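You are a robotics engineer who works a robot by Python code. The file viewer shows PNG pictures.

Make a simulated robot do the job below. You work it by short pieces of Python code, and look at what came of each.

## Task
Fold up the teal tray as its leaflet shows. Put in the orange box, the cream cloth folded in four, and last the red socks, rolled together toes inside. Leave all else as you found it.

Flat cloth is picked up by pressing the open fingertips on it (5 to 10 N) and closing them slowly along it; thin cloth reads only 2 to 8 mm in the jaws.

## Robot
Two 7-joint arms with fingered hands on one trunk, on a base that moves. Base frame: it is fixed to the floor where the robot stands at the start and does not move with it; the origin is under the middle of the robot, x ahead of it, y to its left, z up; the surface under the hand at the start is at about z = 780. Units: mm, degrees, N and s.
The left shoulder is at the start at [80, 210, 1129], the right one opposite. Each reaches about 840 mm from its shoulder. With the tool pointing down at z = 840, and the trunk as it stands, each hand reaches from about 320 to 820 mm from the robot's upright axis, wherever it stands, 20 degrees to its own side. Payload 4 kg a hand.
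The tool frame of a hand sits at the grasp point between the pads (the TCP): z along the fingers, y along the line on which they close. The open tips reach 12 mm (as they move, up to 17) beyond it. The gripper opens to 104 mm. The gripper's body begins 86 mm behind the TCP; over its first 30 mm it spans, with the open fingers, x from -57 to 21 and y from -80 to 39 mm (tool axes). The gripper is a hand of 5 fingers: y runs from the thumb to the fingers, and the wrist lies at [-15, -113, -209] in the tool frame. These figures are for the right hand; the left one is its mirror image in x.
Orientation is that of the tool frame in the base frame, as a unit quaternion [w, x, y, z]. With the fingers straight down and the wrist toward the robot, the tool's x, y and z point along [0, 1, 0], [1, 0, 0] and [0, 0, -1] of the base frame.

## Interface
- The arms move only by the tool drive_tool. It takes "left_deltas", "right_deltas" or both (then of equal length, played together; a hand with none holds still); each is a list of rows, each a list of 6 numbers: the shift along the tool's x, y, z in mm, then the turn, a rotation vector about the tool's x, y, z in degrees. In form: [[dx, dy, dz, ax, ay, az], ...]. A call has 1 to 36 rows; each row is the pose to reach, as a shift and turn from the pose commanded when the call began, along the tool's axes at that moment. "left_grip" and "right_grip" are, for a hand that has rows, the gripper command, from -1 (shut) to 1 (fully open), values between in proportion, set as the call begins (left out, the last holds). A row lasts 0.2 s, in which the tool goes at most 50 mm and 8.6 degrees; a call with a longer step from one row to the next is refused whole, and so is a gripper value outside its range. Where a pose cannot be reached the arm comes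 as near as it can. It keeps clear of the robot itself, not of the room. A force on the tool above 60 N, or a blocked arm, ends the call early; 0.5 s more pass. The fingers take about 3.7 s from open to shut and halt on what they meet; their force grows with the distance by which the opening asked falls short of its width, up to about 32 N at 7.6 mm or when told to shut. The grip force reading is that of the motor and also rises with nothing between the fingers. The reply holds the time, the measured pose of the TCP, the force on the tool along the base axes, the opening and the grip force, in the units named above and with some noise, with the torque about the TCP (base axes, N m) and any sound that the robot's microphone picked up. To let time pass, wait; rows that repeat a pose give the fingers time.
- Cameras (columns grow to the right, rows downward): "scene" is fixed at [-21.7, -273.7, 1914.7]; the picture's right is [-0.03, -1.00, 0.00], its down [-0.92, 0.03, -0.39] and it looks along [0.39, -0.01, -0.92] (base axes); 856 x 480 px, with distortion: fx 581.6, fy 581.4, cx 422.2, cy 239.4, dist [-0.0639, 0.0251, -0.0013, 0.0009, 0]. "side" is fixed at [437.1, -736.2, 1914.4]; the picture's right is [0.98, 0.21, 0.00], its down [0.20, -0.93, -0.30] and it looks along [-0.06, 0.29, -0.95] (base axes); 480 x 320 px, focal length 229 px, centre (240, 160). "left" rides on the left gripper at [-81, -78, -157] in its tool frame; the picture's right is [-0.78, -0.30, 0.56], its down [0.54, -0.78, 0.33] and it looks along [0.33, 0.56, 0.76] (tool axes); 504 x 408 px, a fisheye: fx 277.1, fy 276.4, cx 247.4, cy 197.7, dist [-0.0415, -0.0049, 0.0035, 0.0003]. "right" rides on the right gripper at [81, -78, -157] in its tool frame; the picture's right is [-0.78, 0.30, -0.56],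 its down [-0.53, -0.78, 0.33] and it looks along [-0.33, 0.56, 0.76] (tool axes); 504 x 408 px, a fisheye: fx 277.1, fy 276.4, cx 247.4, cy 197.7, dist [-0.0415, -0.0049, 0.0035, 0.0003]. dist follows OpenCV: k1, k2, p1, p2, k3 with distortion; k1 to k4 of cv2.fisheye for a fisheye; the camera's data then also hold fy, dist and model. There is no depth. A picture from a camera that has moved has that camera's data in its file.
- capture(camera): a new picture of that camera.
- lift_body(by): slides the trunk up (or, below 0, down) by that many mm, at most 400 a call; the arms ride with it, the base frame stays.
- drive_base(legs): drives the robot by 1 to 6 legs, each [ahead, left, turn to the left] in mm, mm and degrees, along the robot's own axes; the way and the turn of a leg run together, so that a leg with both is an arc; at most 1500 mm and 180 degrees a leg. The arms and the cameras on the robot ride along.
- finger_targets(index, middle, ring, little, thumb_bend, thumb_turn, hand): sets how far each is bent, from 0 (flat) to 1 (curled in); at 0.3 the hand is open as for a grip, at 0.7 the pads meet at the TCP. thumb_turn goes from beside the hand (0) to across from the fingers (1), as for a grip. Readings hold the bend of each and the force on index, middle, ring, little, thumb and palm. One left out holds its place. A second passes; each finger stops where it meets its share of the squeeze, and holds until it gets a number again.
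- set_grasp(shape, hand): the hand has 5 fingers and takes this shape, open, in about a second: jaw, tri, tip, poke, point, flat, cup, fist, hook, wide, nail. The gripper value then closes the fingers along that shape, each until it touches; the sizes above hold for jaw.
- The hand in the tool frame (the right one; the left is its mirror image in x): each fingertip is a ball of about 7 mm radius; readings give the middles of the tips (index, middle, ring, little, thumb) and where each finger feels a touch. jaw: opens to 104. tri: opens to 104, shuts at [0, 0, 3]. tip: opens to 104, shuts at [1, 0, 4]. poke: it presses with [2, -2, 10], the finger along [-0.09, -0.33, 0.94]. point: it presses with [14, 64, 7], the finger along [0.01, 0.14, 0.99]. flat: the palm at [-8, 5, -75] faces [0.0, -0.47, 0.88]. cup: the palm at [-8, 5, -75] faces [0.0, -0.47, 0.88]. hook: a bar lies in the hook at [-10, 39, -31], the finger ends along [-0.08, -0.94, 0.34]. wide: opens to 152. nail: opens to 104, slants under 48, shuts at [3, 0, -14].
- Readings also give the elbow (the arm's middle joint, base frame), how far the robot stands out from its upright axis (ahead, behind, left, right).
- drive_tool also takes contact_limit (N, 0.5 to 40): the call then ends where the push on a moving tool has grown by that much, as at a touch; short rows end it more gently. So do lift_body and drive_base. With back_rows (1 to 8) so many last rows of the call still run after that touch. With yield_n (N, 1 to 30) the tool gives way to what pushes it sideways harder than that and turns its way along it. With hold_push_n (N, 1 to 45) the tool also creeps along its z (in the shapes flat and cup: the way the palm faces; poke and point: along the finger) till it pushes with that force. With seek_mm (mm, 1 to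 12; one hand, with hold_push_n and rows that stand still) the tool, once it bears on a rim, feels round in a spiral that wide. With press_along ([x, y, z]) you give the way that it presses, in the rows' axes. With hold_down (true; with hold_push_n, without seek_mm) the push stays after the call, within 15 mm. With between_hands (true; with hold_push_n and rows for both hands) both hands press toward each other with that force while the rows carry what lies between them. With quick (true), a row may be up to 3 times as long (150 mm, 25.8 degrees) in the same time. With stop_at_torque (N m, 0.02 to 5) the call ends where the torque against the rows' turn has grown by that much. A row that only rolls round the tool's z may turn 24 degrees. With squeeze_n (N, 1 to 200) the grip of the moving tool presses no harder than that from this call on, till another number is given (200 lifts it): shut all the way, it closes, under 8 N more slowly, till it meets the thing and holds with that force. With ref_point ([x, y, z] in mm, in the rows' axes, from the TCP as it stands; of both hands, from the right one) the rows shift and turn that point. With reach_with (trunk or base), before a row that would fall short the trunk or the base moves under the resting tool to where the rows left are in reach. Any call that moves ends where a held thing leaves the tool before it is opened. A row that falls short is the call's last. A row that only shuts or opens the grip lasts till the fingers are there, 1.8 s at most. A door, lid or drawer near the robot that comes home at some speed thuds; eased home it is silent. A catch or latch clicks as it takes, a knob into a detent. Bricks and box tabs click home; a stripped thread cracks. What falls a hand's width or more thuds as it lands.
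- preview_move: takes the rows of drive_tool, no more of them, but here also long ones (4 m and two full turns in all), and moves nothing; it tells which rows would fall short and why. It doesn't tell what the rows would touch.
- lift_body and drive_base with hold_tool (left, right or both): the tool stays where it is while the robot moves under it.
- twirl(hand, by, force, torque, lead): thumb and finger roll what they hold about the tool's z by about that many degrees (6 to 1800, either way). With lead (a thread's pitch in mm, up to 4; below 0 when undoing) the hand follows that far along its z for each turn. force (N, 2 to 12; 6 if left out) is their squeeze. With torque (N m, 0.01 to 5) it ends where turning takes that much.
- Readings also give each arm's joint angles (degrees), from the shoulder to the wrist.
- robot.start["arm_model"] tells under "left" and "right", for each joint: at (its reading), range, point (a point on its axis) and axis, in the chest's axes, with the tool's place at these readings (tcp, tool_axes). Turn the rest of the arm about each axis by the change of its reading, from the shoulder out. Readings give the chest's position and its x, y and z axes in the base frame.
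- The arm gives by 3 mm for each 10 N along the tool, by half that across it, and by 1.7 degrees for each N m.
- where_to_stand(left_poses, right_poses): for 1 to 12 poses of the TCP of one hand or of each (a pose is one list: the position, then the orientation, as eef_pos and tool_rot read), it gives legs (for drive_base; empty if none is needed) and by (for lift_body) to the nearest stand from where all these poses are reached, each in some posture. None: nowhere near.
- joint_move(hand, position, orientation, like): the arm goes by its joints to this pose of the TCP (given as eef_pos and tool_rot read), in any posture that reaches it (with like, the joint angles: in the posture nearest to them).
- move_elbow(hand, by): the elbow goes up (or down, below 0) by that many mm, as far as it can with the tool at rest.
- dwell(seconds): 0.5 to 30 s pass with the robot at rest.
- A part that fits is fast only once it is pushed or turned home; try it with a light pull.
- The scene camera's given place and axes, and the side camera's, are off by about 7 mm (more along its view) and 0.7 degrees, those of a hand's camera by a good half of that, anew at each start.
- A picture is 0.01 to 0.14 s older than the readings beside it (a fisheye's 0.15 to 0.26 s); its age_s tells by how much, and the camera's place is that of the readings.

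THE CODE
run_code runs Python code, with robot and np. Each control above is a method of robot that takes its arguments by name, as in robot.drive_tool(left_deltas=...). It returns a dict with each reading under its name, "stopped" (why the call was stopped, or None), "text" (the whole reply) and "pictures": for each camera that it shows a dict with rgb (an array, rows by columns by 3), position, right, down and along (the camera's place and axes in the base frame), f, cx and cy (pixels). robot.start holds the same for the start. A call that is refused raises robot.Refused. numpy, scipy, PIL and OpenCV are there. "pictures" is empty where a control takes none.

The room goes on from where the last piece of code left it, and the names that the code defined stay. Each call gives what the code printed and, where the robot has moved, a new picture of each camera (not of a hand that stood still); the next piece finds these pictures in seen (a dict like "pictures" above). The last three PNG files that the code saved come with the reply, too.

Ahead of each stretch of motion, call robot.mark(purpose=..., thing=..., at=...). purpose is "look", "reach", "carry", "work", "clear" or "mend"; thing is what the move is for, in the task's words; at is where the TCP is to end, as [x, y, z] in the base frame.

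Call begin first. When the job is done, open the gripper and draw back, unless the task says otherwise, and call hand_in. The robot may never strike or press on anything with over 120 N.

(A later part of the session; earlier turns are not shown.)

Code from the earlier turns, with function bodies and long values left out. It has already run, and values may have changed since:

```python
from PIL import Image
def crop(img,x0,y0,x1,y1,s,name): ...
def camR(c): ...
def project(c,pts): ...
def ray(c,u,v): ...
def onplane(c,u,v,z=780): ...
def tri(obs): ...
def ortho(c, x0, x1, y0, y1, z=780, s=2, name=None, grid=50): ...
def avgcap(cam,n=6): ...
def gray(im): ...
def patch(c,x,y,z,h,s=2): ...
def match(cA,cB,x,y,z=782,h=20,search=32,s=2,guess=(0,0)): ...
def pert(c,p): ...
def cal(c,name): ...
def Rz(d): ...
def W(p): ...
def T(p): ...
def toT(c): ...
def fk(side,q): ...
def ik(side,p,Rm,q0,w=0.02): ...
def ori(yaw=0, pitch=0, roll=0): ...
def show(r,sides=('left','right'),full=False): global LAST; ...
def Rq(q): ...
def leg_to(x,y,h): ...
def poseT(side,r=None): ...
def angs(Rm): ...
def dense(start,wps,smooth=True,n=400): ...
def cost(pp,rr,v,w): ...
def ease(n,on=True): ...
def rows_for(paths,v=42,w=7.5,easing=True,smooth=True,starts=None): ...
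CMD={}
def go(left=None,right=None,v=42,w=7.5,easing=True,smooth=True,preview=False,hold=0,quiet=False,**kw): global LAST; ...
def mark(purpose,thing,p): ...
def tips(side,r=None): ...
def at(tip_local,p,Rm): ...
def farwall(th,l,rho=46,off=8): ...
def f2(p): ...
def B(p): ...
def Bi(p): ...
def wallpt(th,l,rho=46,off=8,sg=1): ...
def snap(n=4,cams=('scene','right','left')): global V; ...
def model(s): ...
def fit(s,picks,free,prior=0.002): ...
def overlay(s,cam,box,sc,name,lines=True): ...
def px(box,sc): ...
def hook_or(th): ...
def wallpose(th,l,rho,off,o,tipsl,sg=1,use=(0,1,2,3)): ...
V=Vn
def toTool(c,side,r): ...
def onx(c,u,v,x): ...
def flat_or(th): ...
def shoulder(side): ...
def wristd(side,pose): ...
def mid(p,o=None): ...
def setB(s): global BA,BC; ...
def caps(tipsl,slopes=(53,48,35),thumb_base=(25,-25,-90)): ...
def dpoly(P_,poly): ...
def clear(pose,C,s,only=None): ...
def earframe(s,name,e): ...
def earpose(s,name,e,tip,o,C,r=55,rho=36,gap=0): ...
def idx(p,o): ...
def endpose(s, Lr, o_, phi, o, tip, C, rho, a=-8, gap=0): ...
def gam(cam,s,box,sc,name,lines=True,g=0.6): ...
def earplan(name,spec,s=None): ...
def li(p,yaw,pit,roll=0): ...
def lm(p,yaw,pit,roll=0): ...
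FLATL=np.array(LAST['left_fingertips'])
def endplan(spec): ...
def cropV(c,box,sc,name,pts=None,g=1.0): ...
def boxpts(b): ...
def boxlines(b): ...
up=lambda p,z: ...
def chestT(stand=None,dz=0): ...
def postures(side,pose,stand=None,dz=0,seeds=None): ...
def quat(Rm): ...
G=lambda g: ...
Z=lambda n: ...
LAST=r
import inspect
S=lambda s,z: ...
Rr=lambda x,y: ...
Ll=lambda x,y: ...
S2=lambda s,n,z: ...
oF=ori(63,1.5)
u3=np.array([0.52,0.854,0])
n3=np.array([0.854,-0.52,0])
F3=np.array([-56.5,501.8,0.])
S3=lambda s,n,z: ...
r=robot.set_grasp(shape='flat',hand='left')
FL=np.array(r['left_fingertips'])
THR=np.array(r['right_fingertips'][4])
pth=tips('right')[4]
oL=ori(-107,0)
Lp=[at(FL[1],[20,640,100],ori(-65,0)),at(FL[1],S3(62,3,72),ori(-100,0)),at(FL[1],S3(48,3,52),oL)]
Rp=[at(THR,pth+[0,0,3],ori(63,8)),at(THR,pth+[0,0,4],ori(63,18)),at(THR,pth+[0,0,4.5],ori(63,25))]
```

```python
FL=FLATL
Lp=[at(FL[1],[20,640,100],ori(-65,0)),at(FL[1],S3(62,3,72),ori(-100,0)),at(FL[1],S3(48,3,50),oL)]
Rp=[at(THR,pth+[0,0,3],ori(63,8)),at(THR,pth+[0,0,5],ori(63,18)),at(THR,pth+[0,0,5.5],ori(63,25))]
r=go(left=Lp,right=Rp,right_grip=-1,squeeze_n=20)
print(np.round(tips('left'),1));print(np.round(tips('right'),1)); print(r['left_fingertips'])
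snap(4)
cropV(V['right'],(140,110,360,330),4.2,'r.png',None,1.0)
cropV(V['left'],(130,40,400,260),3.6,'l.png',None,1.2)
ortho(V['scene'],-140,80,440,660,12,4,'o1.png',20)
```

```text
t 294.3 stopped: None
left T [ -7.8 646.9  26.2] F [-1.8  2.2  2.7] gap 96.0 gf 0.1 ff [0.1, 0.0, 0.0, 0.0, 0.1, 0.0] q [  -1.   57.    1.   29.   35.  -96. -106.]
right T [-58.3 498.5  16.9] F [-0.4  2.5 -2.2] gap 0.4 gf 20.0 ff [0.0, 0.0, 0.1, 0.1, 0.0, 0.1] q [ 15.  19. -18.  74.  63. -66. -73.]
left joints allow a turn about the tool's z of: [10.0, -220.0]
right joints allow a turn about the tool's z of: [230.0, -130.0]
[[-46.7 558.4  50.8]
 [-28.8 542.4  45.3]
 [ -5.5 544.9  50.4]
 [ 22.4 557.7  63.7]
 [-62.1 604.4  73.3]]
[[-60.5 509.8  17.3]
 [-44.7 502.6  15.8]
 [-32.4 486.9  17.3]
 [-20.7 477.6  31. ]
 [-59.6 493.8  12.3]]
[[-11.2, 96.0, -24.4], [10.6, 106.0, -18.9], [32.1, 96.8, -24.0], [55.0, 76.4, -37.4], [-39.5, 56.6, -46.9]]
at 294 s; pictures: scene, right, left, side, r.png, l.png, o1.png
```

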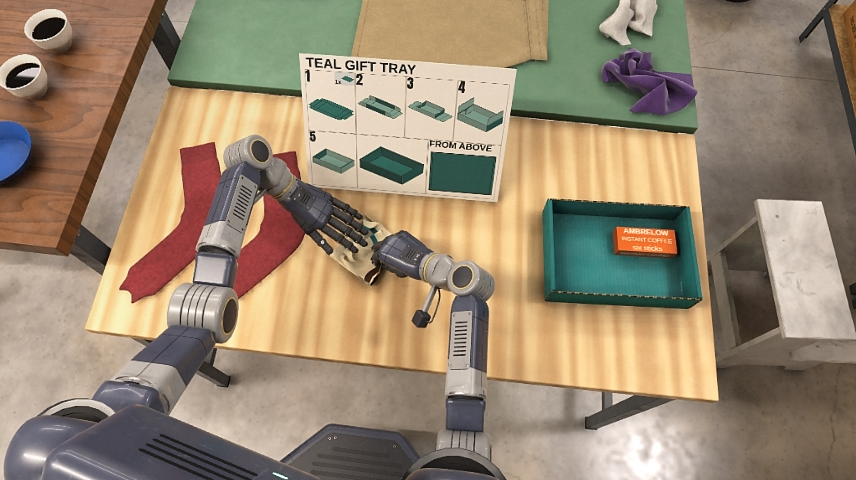

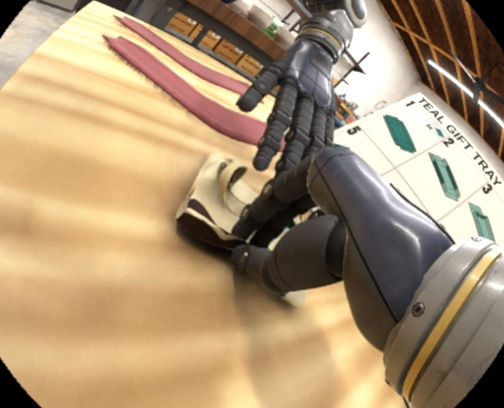

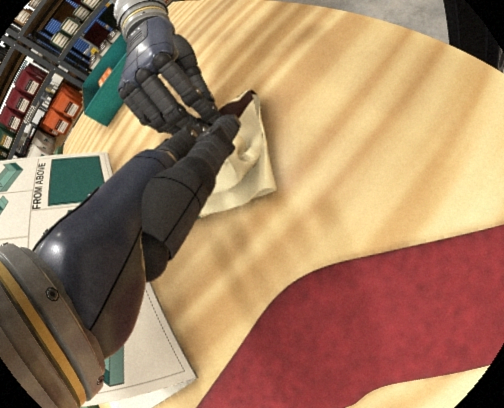

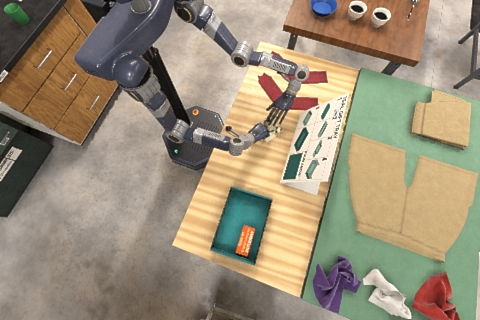

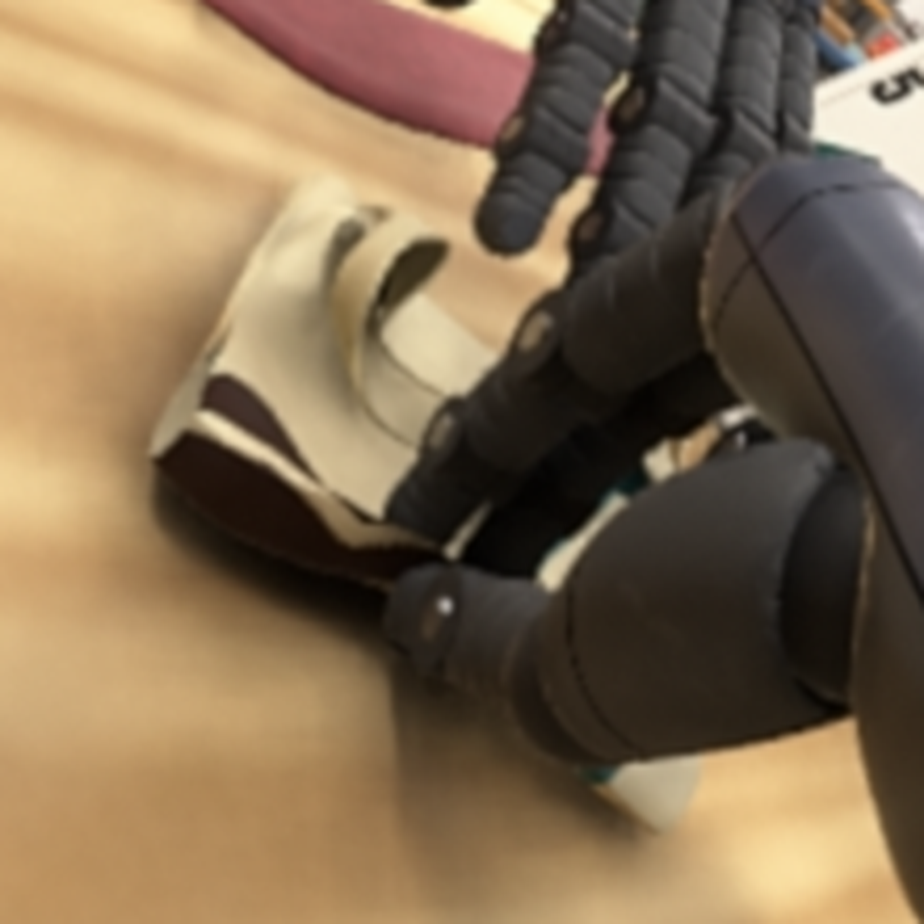

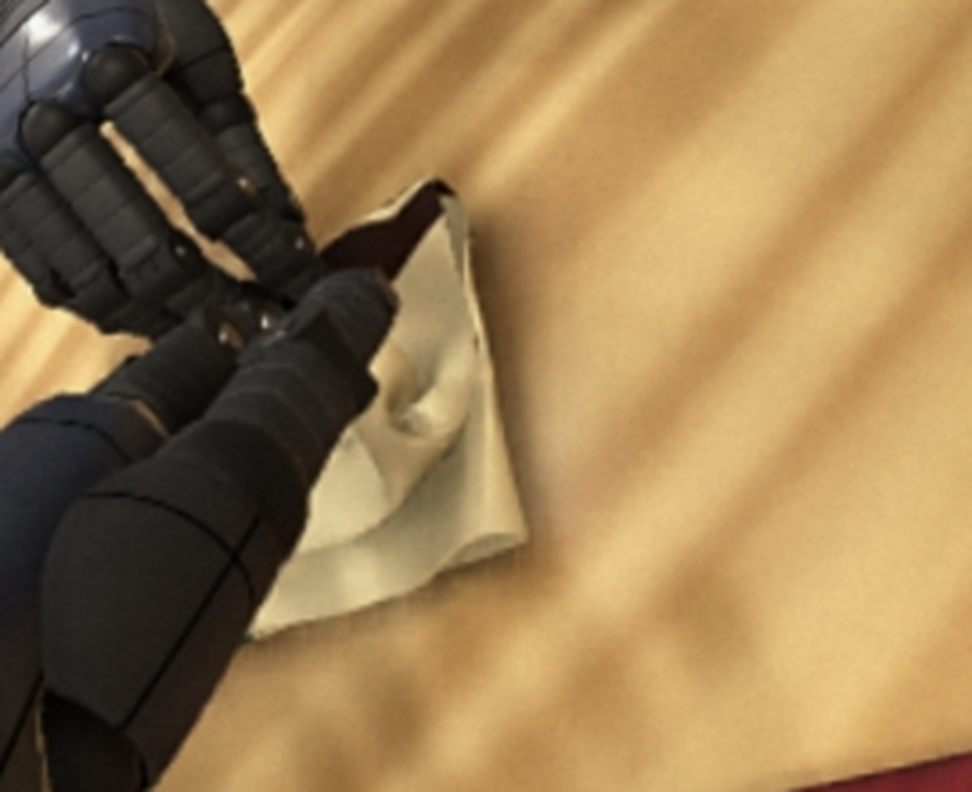

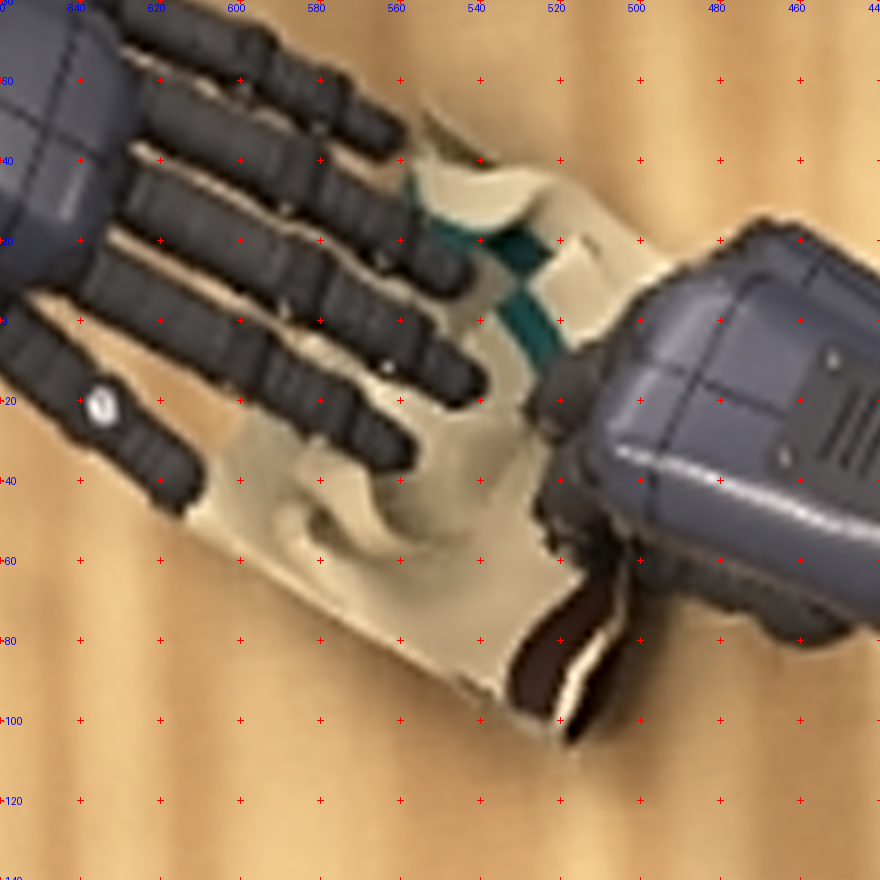

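```python
oL=ori(-104,0)
r=go(left=[at(FL[1],S3(41,1,30),oL),at(FL[1],S3(38,0,15),oL),at(FL[1],S3(38,0,12),oL)],v=10,hold=1)
print(np.round(tips('left'),1)); print(r['left_fingertips'],r['right_ft_force'])
snap(3)
cropV(V['right'],(140,110,360,330),4.2,'r.png',None,1.0)
ortho(V['scene'],-140,80,440,660,12,4,'o1.png',20)
go(left=[at(FL[1],S3(80,0,11),ori(-97,0)),at(FL[1],S3(125,0,11),ori(-89,0))],preview=True)
```

```text
t 295.8 stopped: None
left T [-20.4 640.7 -10.6] F [-1.6  0.7  6.4] gap 96.0 gf 0.1 ff [0.0, 0.0, 0.1, 0.1, 0.0, 0.0] q [  -1.   52.    2.   30.   35.  -92. -106.]
left joints allow a turn about the tool's z of: [10.0, -210.0]
[[-54.4 550.5  14.7]
 [-37.  534.5  11.8]
 [-12.6 539.2  14.1]
 [ 14.7 553.5  27.2]
 [-72.1 595.8  37. ]]
[[-11.2, 96.0, -24.4], [9.6, 107.3, -21.5], [32.1, 96.8, -24.0], [55.0, 76.4, -37.4], [-39.5, 56.6, -46.9]] [0.0, 2.3, -2.2]
3 rows; every row is in reach
left fingertips at the last pose, as now bent (base frame): [[483.0, -98.0, 792.0], [502.0, -111.0, 788.0], [525.0, -104.0, 791.0], [551.0, -86.0, 804.0], [459.0, -55.0, 815.0]]
at 296 s; pictures: scene, left, side, r.png, o1.png
```

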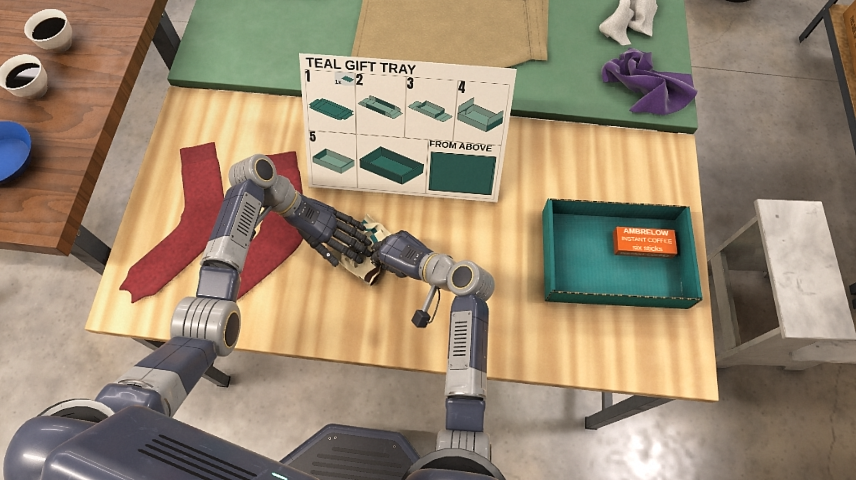

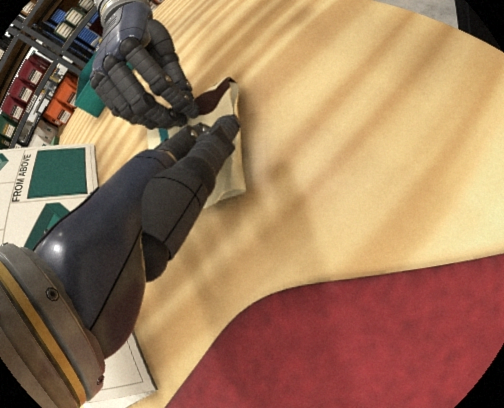

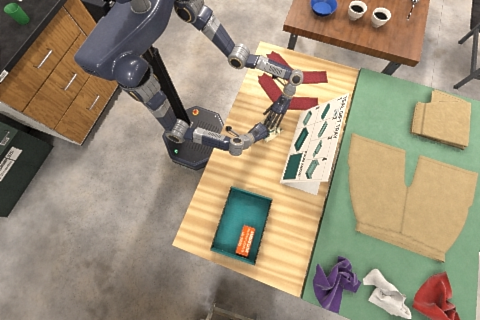

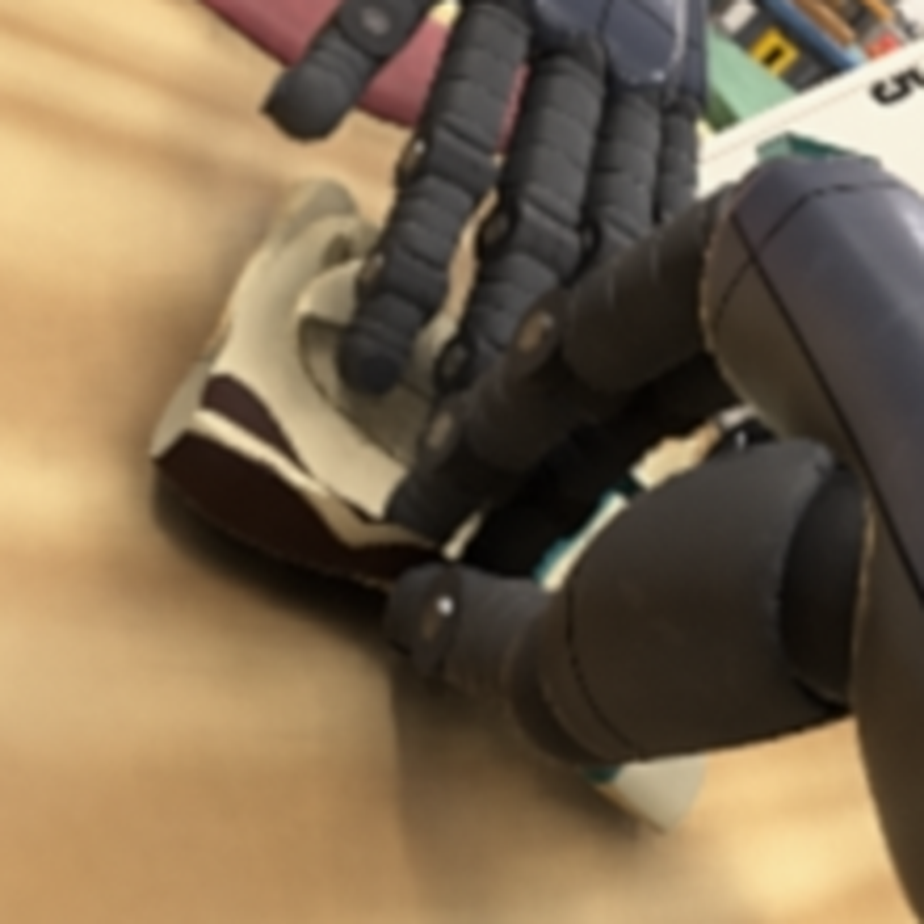

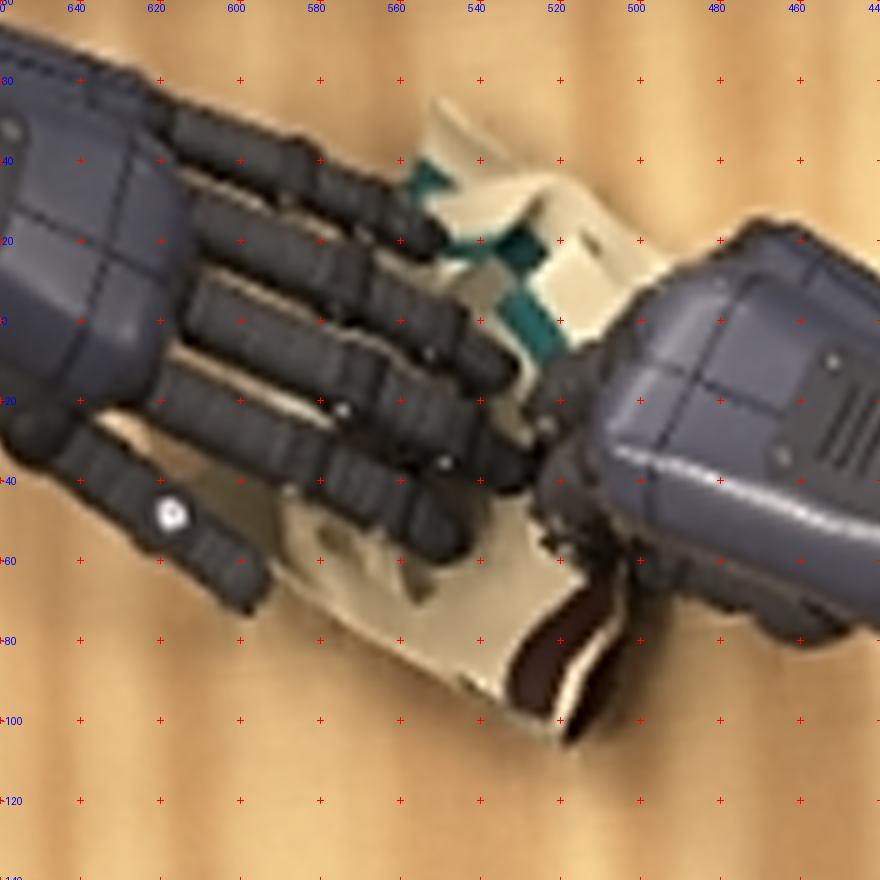

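```python
r=go(left=[at(FL[1],S3(60,0,12),ori(-101,0)),at(FL[1],S3(85,-1,12),ori(-97,0))],v=9)
print(np.round(tips('left'),1)); show(r,('right',))
snap(3)
cropV(V['right'],(140,100,360,320),4.2,'r.png',None,1.0)
ortho(V['scene'],-140,80,440,660,12,4,'o1.png',20)
```

```text
t 297.5 stopped: None
left T [ -9.9 682.3 -10.1] F [-0.8 -2.3  3.5] gap 0.0 gf 0.1 ff [0.0, 0.0, 0.1, 0.0, 0.0, 0.0] q [   4.   51.    3.   32.   34.  -91. -104.]
left joints allow a turn about the tool's z of: [20.0, -210.0]
[[-33.1 587.8  15.4]
 [-13.2 574.8  10.8]
 [ 11.  582.4  15.2]
 [ 35.3 600.1  28. ]
 [-56.  631.5  37.4]]
t 297.5 stopped: None
right T [-58.4 499.2  16.6] F [ 0.9  2.9 -1.6] gap 0.4 gf 19.9 ff [0.1, 0.0, 0.0, 0.0, 0.1, 0.1] q [ 15.  19. -18.  74.  63. -66. -73.]
left joints allow a turn about the tool's z of: [20.0, -210.0]
at 298 s; pictures: scene, left, side, r.png, o1.png
```

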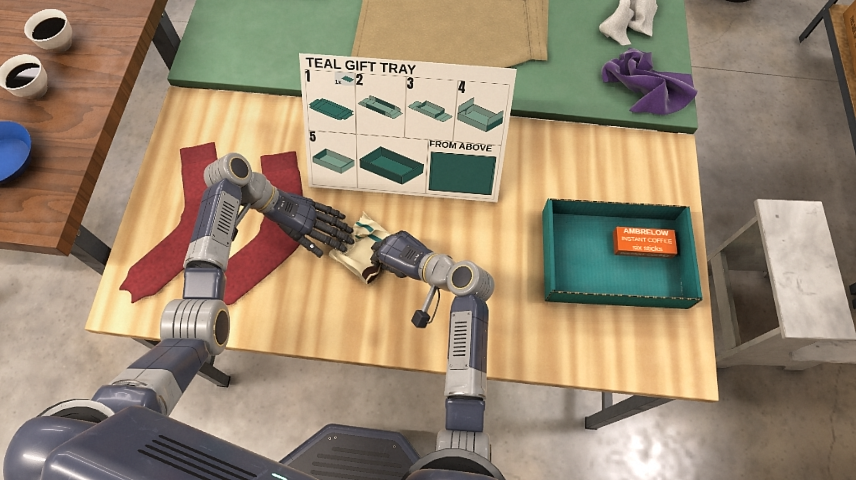

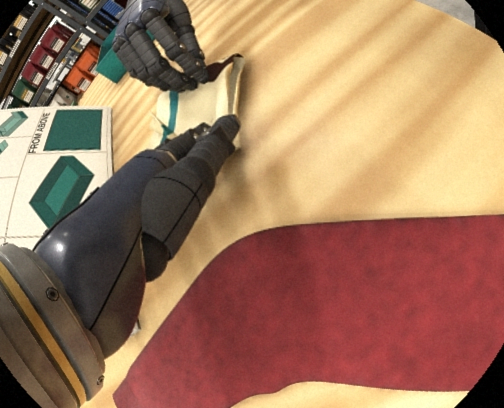

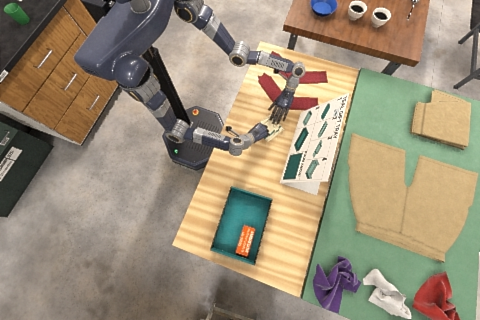

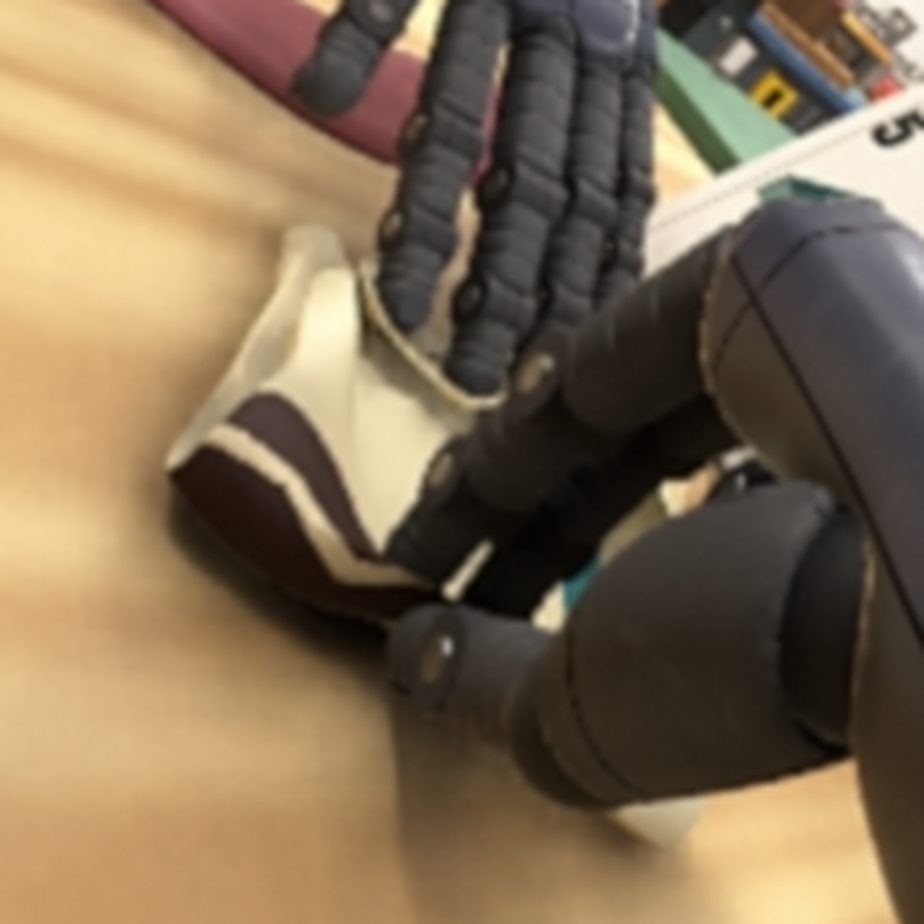

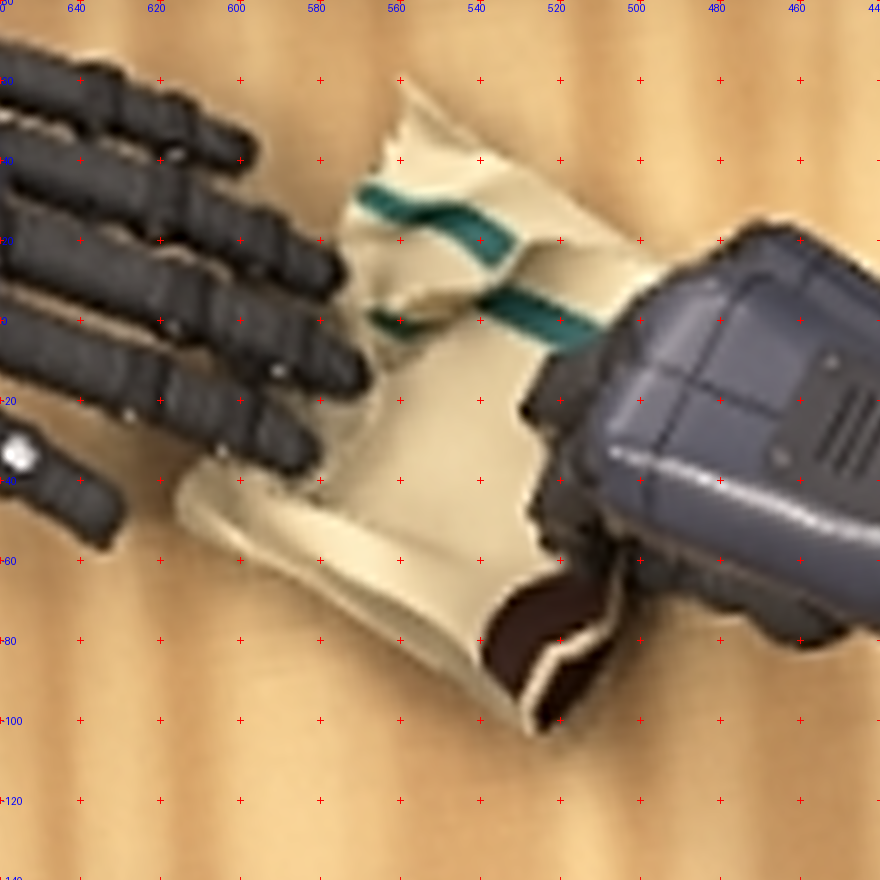

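```python
r=go(left=[at(FL[1],S3(100,3,11.5),ori(-94,0)),at(FL[1],S3(116,9,12),ori(-91,0)),at(FL[1],S3(128,12,22),ori(-88,0)),at(FL[1],S3(134,10,42),ori(-84,0))],v=10)
print(np.round(tips('left'),1)); show(r,('right',))
snap(4)
cropV(V['right'],(140,100,360,320),4.2,'r.png',None,1.0)
cropV(V['left'],(100,0,300,200),4.5,'l.png',None,1.2)
ortho(V['scene'],-140,80,440,660,12,4,'o1.png',20)
```

```text
t 299.6 stopped: None
left T [  0.8 717.1  18.3] F [-0.7 -0.8  0.9] gap 0.0 gf 0.1 ff [0.0, 0.0, 0.0, 0.0, 0.0, 0.0] q [  7.  48.   5.  42.  33. -93. -92.]
left joints allow a turn about the tool's z of: [30.0, -200.0]
[[ -1.7 622.6  40. ]
 [ 21.6 618.2  31.6]
 [ 44.2 624.4  42.5]
 [ 63.8 647.   55.5]
 [-32.2 656.6  65.4]]
t 299.6 stopped: None
right T [-58.7 498.9  16.8] F [-0.2  0.7 -1.4] gap 0.4 gf 19.3 ff [0.0, 0.0, 0.0, 0.1, 0.0, 0.0] q [ 15.  19. -18.  74.  63. -66. -73.]
left joints allow a turn about the tool's z of: [30.0, -200.0]
at 300 s; pictures: scene, left, side, r.png, l.png, o1.png
```

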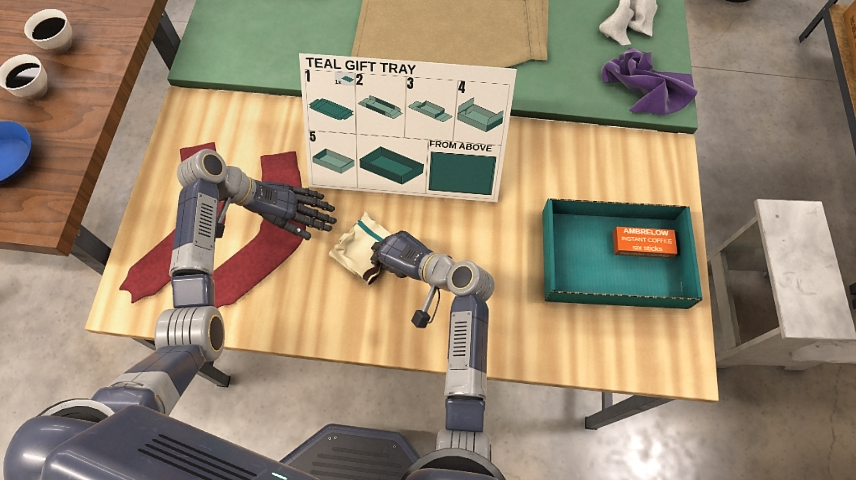

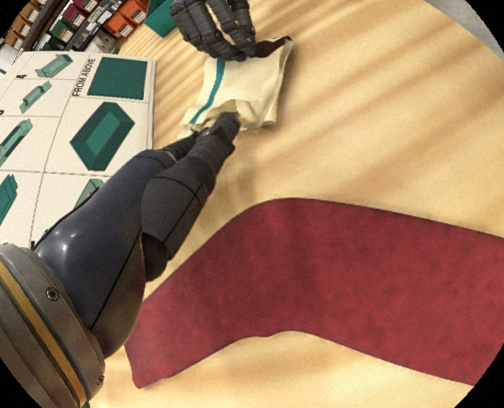

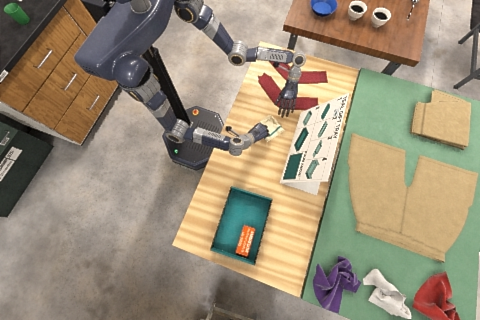

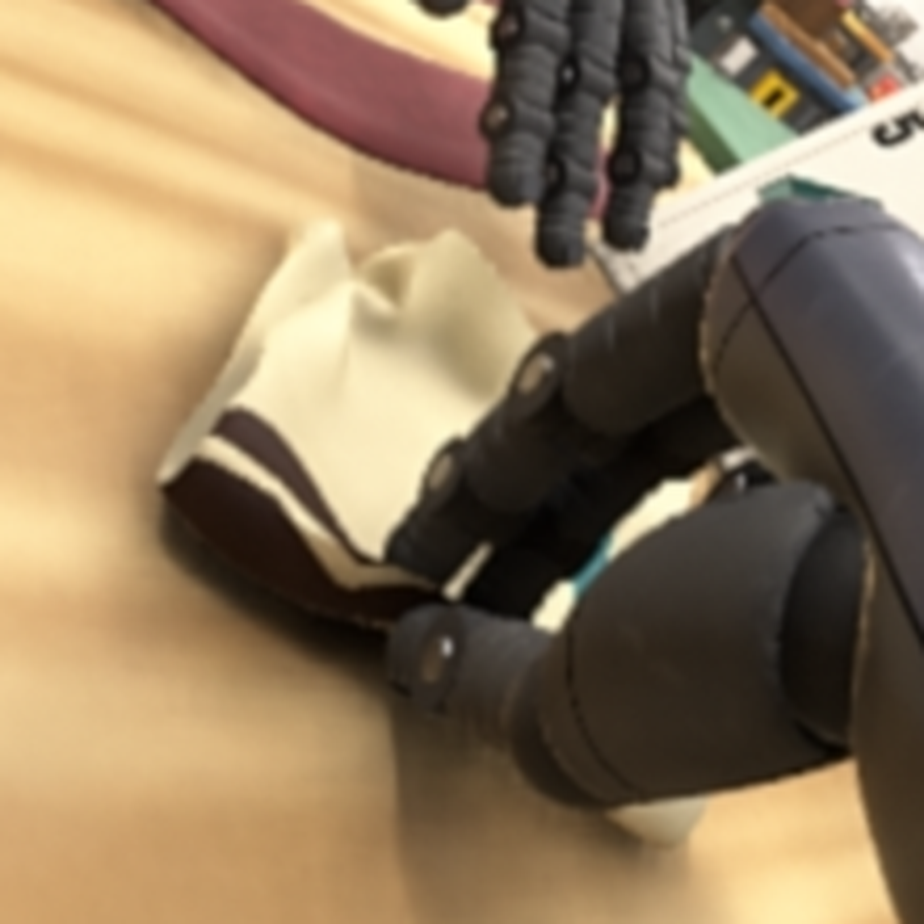

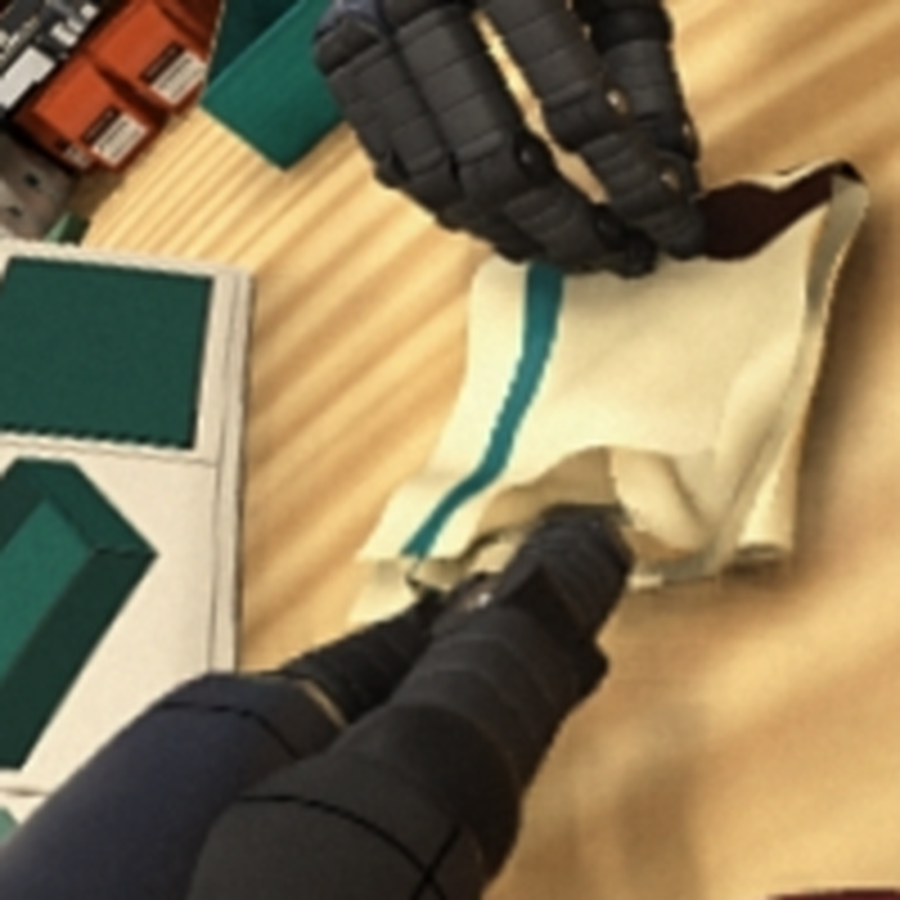

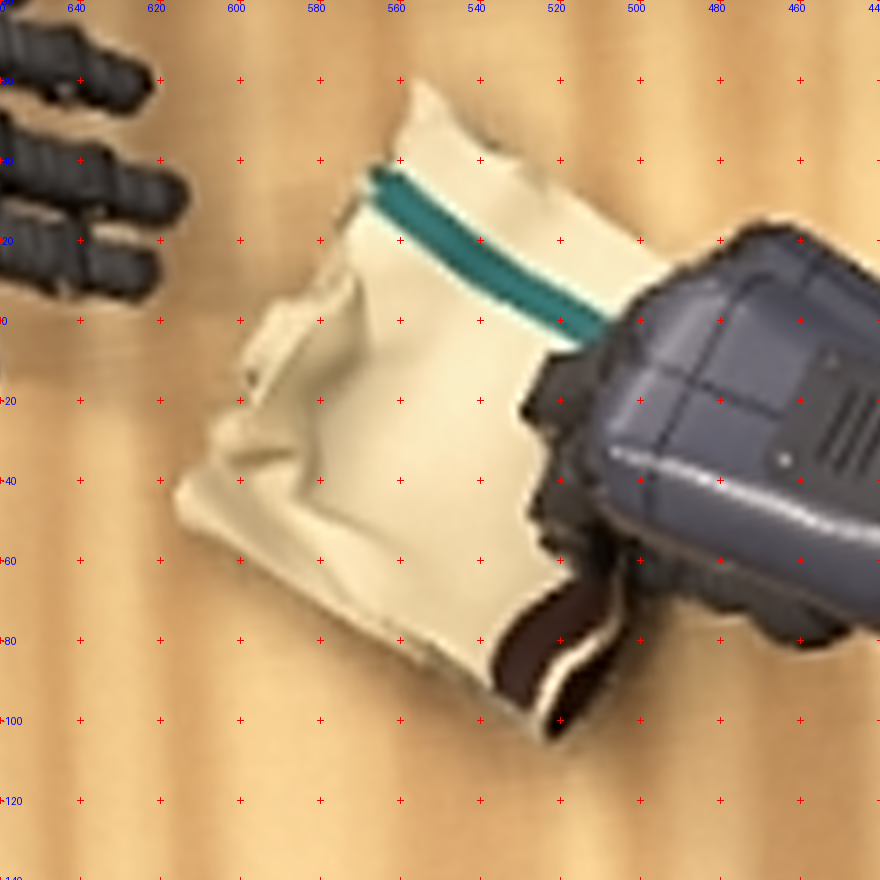

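```python
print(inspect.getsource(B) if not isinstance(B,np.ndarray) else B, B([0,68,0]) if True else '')
mark('carry','cream cloth',B([-30,78,19]))
CMD.pop('right',None)
Rp=[([-52,506,55],ori(62,20)),([-40,505,125],ori(57,14)),([-30,420,185],ori(42,10)),([-5,250,195],ori(20,8)),(B([15,78,185]),ori(7,8))]
pl,Rl=poseT('left')
Lp=[(pl+[-10,12,35],ori(-78,0)),([-70,760,110],ori(-50,0)),([-110,780,140],ori(-25,0))]
go(left=Lp,right=Rp,preview=True)
```

```text
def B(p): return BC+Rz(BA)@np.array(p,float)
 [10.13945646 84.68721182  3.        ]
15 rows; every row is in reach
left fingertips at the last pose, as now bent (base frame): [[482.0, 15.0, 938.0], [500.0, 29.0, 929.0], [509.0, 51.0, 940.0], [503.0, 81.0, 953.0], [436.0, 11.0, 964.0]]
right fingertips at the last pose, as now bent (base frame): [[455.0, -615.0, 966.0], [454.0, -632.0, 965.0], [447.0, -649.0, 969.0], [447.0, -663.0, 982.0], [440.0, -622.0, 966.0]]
at 300 s; pictures: scene, side
```

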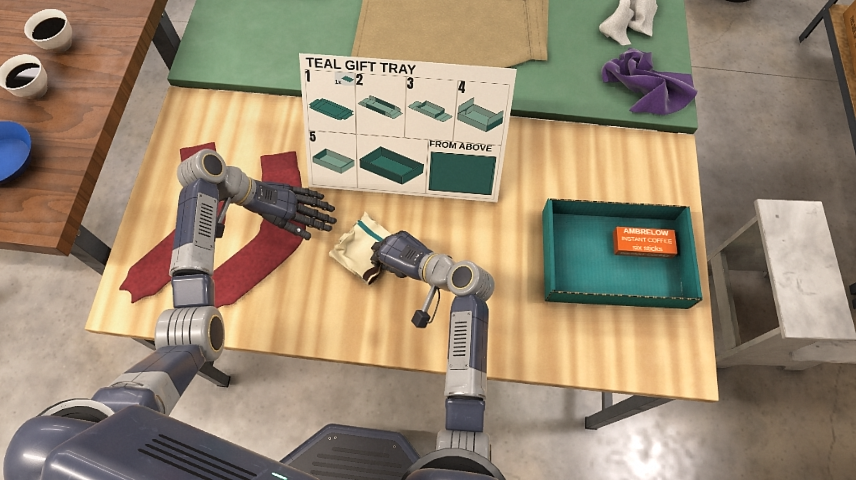

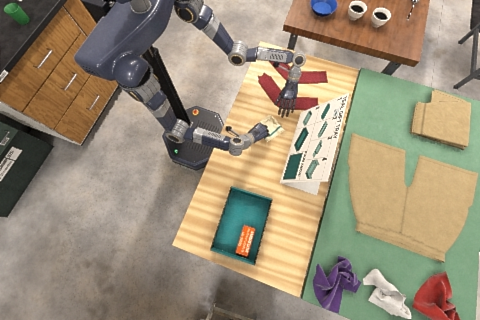

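```python
r=go(left=Lp,right=Rp,v=28)
snap(4)
cropV(V['right'],(100,100,400,380),3.2,'r.png',None,0.8)
cropV(V['scene'],(500,150,720,330),4.5,'s.png',None,0.9)
sd=avgcap('side',4); Image.fromarray(sd['rgb'][150:280,170:310].astype(np.uint8)).resize((980,910),Image.LANCZOS).save('sd.png')
```

```text
t 305.0 stopped: None
left T [-109.9  780.7  137. ] F [ 0.7 -0.3  1.2] gap 0.0 gf 0.0 ff [0.0, 0.0, 0.0, 0.0, 0.0, 0.1] q [   5.   23.   14.  109.   20. -103.  -34.]
right T [ 24.2  95.6 188.4] F [-0.9  1.6  0.8] gap 0.1 gf 19.9 ff [0.0, 0.0, 0.0, 0.1, 0.0, 0.1] q [ 38.  52.  -6.  68.  32. -82. -34.]
left joints allow a turn about the tool's z of: [180.0, -230.0]
right joints allow a turn about the tool's z of: [140.0, -60.0]
at 307 s; pictures: scene, right, left, side, r.png, s.png, sd.png
```

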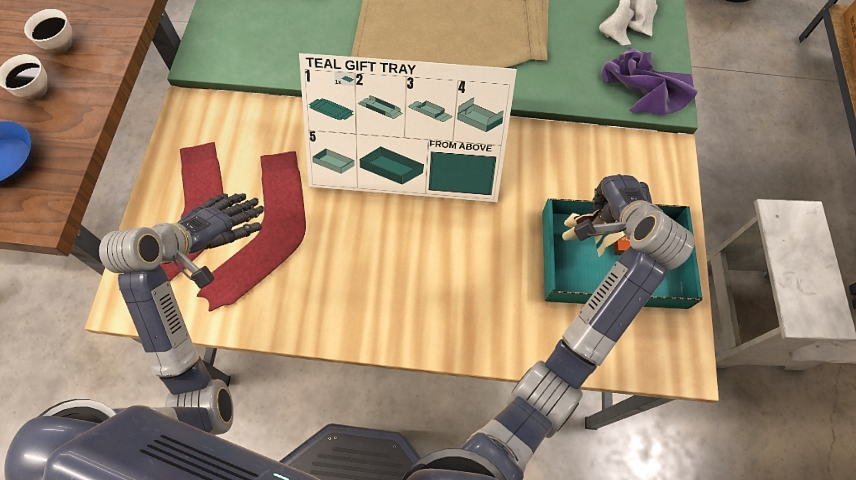

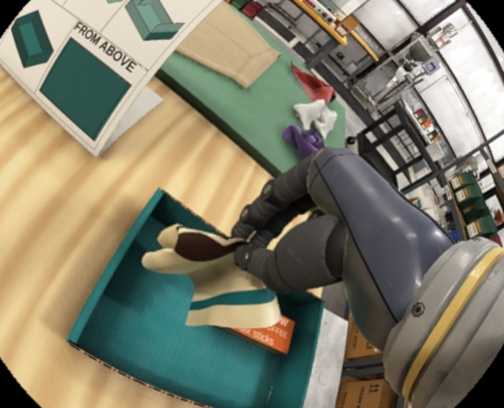

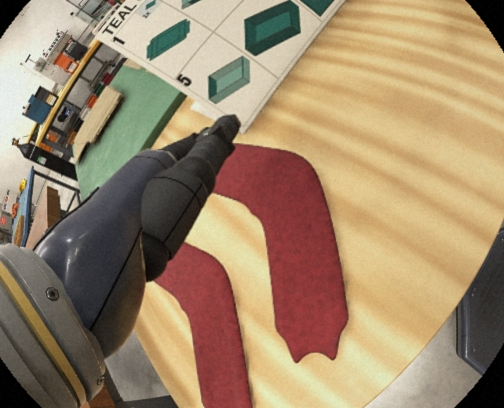

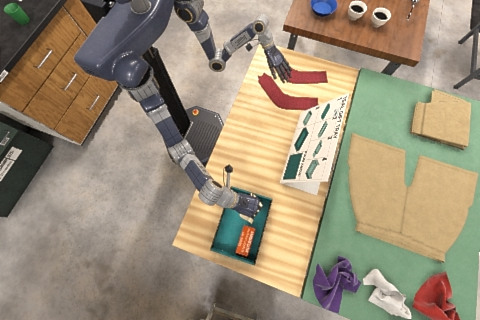

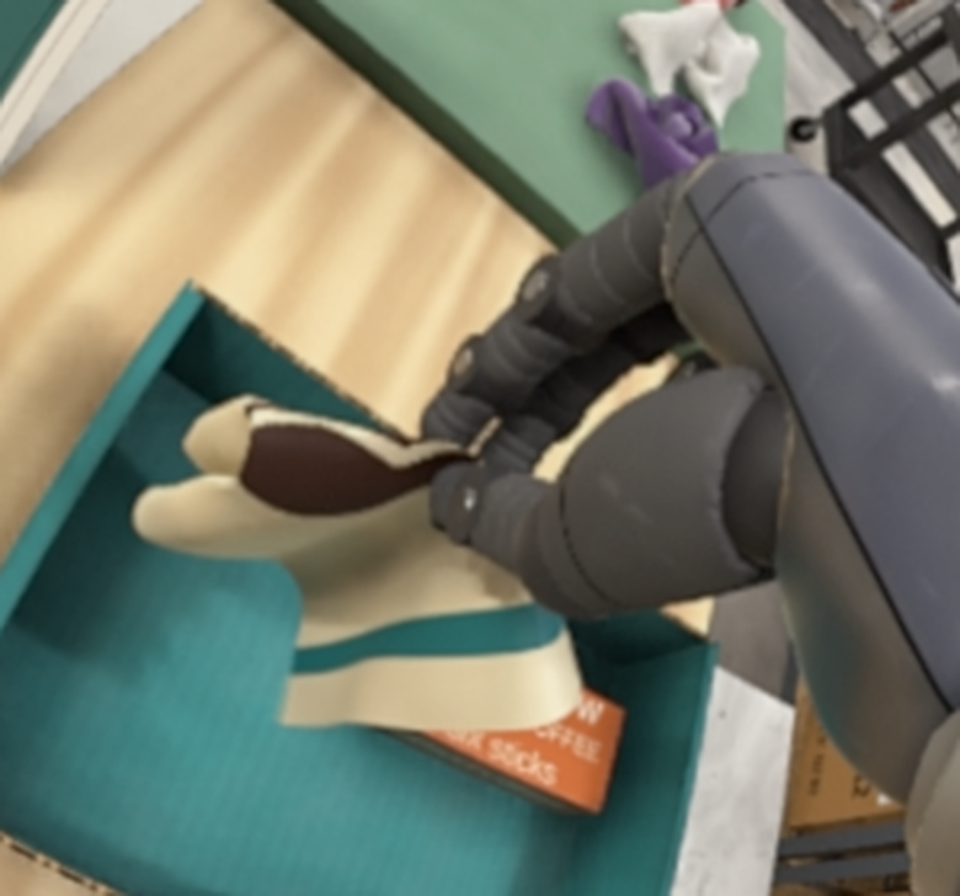

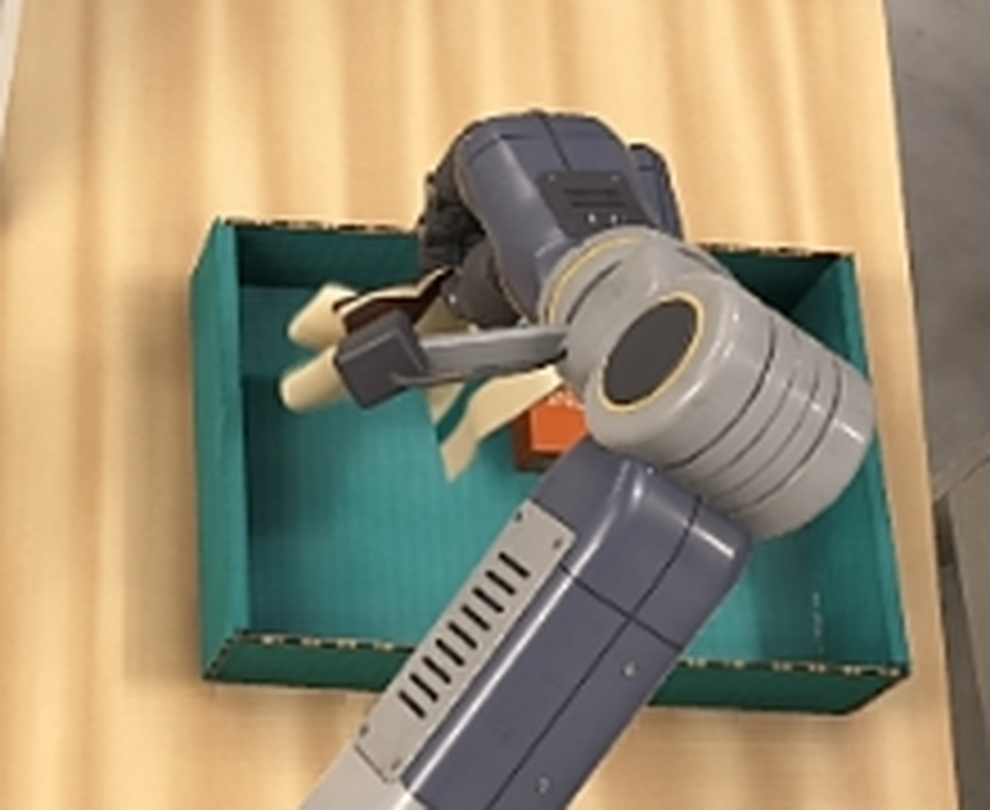

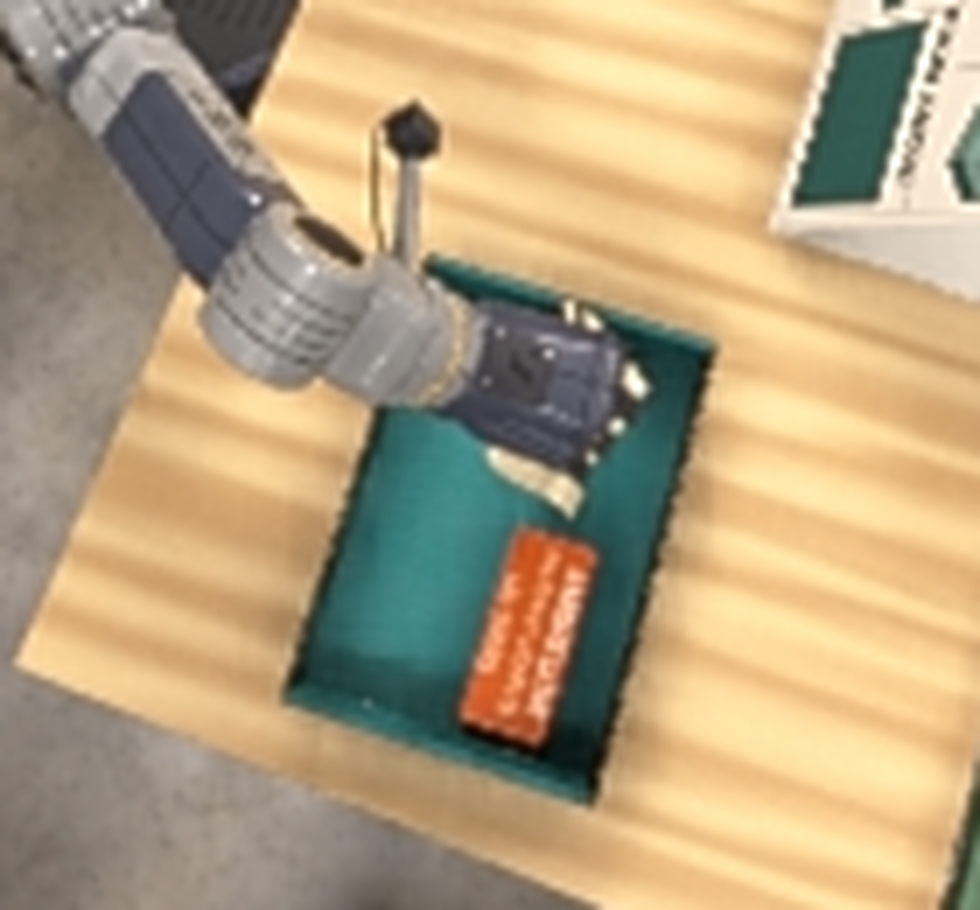

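```python
Rr=lambda x,y:(V['right'],100+x/3.2-.5,100+y/3.2-.5); Ss=lambda x,y:(V['scene'],500+x/4.5-.5,150+y/4.5-.5)
SD=toT(cal(sd,'side')); Sd=lambda x,y:(SD,170+x/7-.5,150+y/7-.5)
for n,L in [('bot tube',[Rr(140,515),Ss(285,395)]),('flap tube',[Rr(190,445),Ss(293,335)]),('bot far',[Rr(283,723),Ss(450,480)]),('bot far s',[Rr(283,723),Sd(490,452)]),('near fold',[Rr(248,400),Ss(335,295)]),('far fold',[Rr(575,700),Sd(572,510)]),('box corner',[Rr(600,810),Sd(462,718)])]:
    p,e=tri(L); print(n,np.round(Bi(p),1),np.round(e,1))
print(Bi(poseT('right')[0]))
```

```text
bot tube [ 14.7 119.3  59.2] [0.6 0.6]
flap tube [ 39.5 118.3  72.7] [0.3 0.3]
bot far [-24.9  48.6  68.6] [0.3 0.3]
bot far s [-19.8  37.   42.5] [2.1 2.1]
near fold [ 16.6 121.6 156.6] [1.6 1.6]
far fold [ 21.5   2.8 137.5] [20.4 20.4]
box corner [  12.8 -128.    27.5] [0.9 0.9]
[ 14.44668101  78.32240088 185.4       ]
at 307 s; pictures: none, as the robot has not moved
```

```python
Rp=[(B([42,82,155]),ori(7,14)),(B([52,82,122]),ori(7,16)),(B([34,82,98]),ori(7,15)),(B([10,82,70]),ori(7,11))]
r=go(right=Rp,v=16)
snap(4)
cropV(V['right'],(80,100,380,380),3.2,'r.png',None,0.8)
cropV(V['scene'],(500,150,720,330),4.5,'s.png',None,0.9)
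```

```text
t 309.2 stopped: None
right T [19.9 99.5 73.1] F [-0.1 -0.3  1.7] gap 0.1 gf 20.3 ff [0.0, 0.0, 0.0, 0.0, 0.1, 0.0] q [ 38.  39.  -4.  64.  35. -66. -45.]
right joints allow a turn about the tool's z of: [150.0, -60.0]
at 309 s; pictures: scene, right, side, r.png, s.png
```

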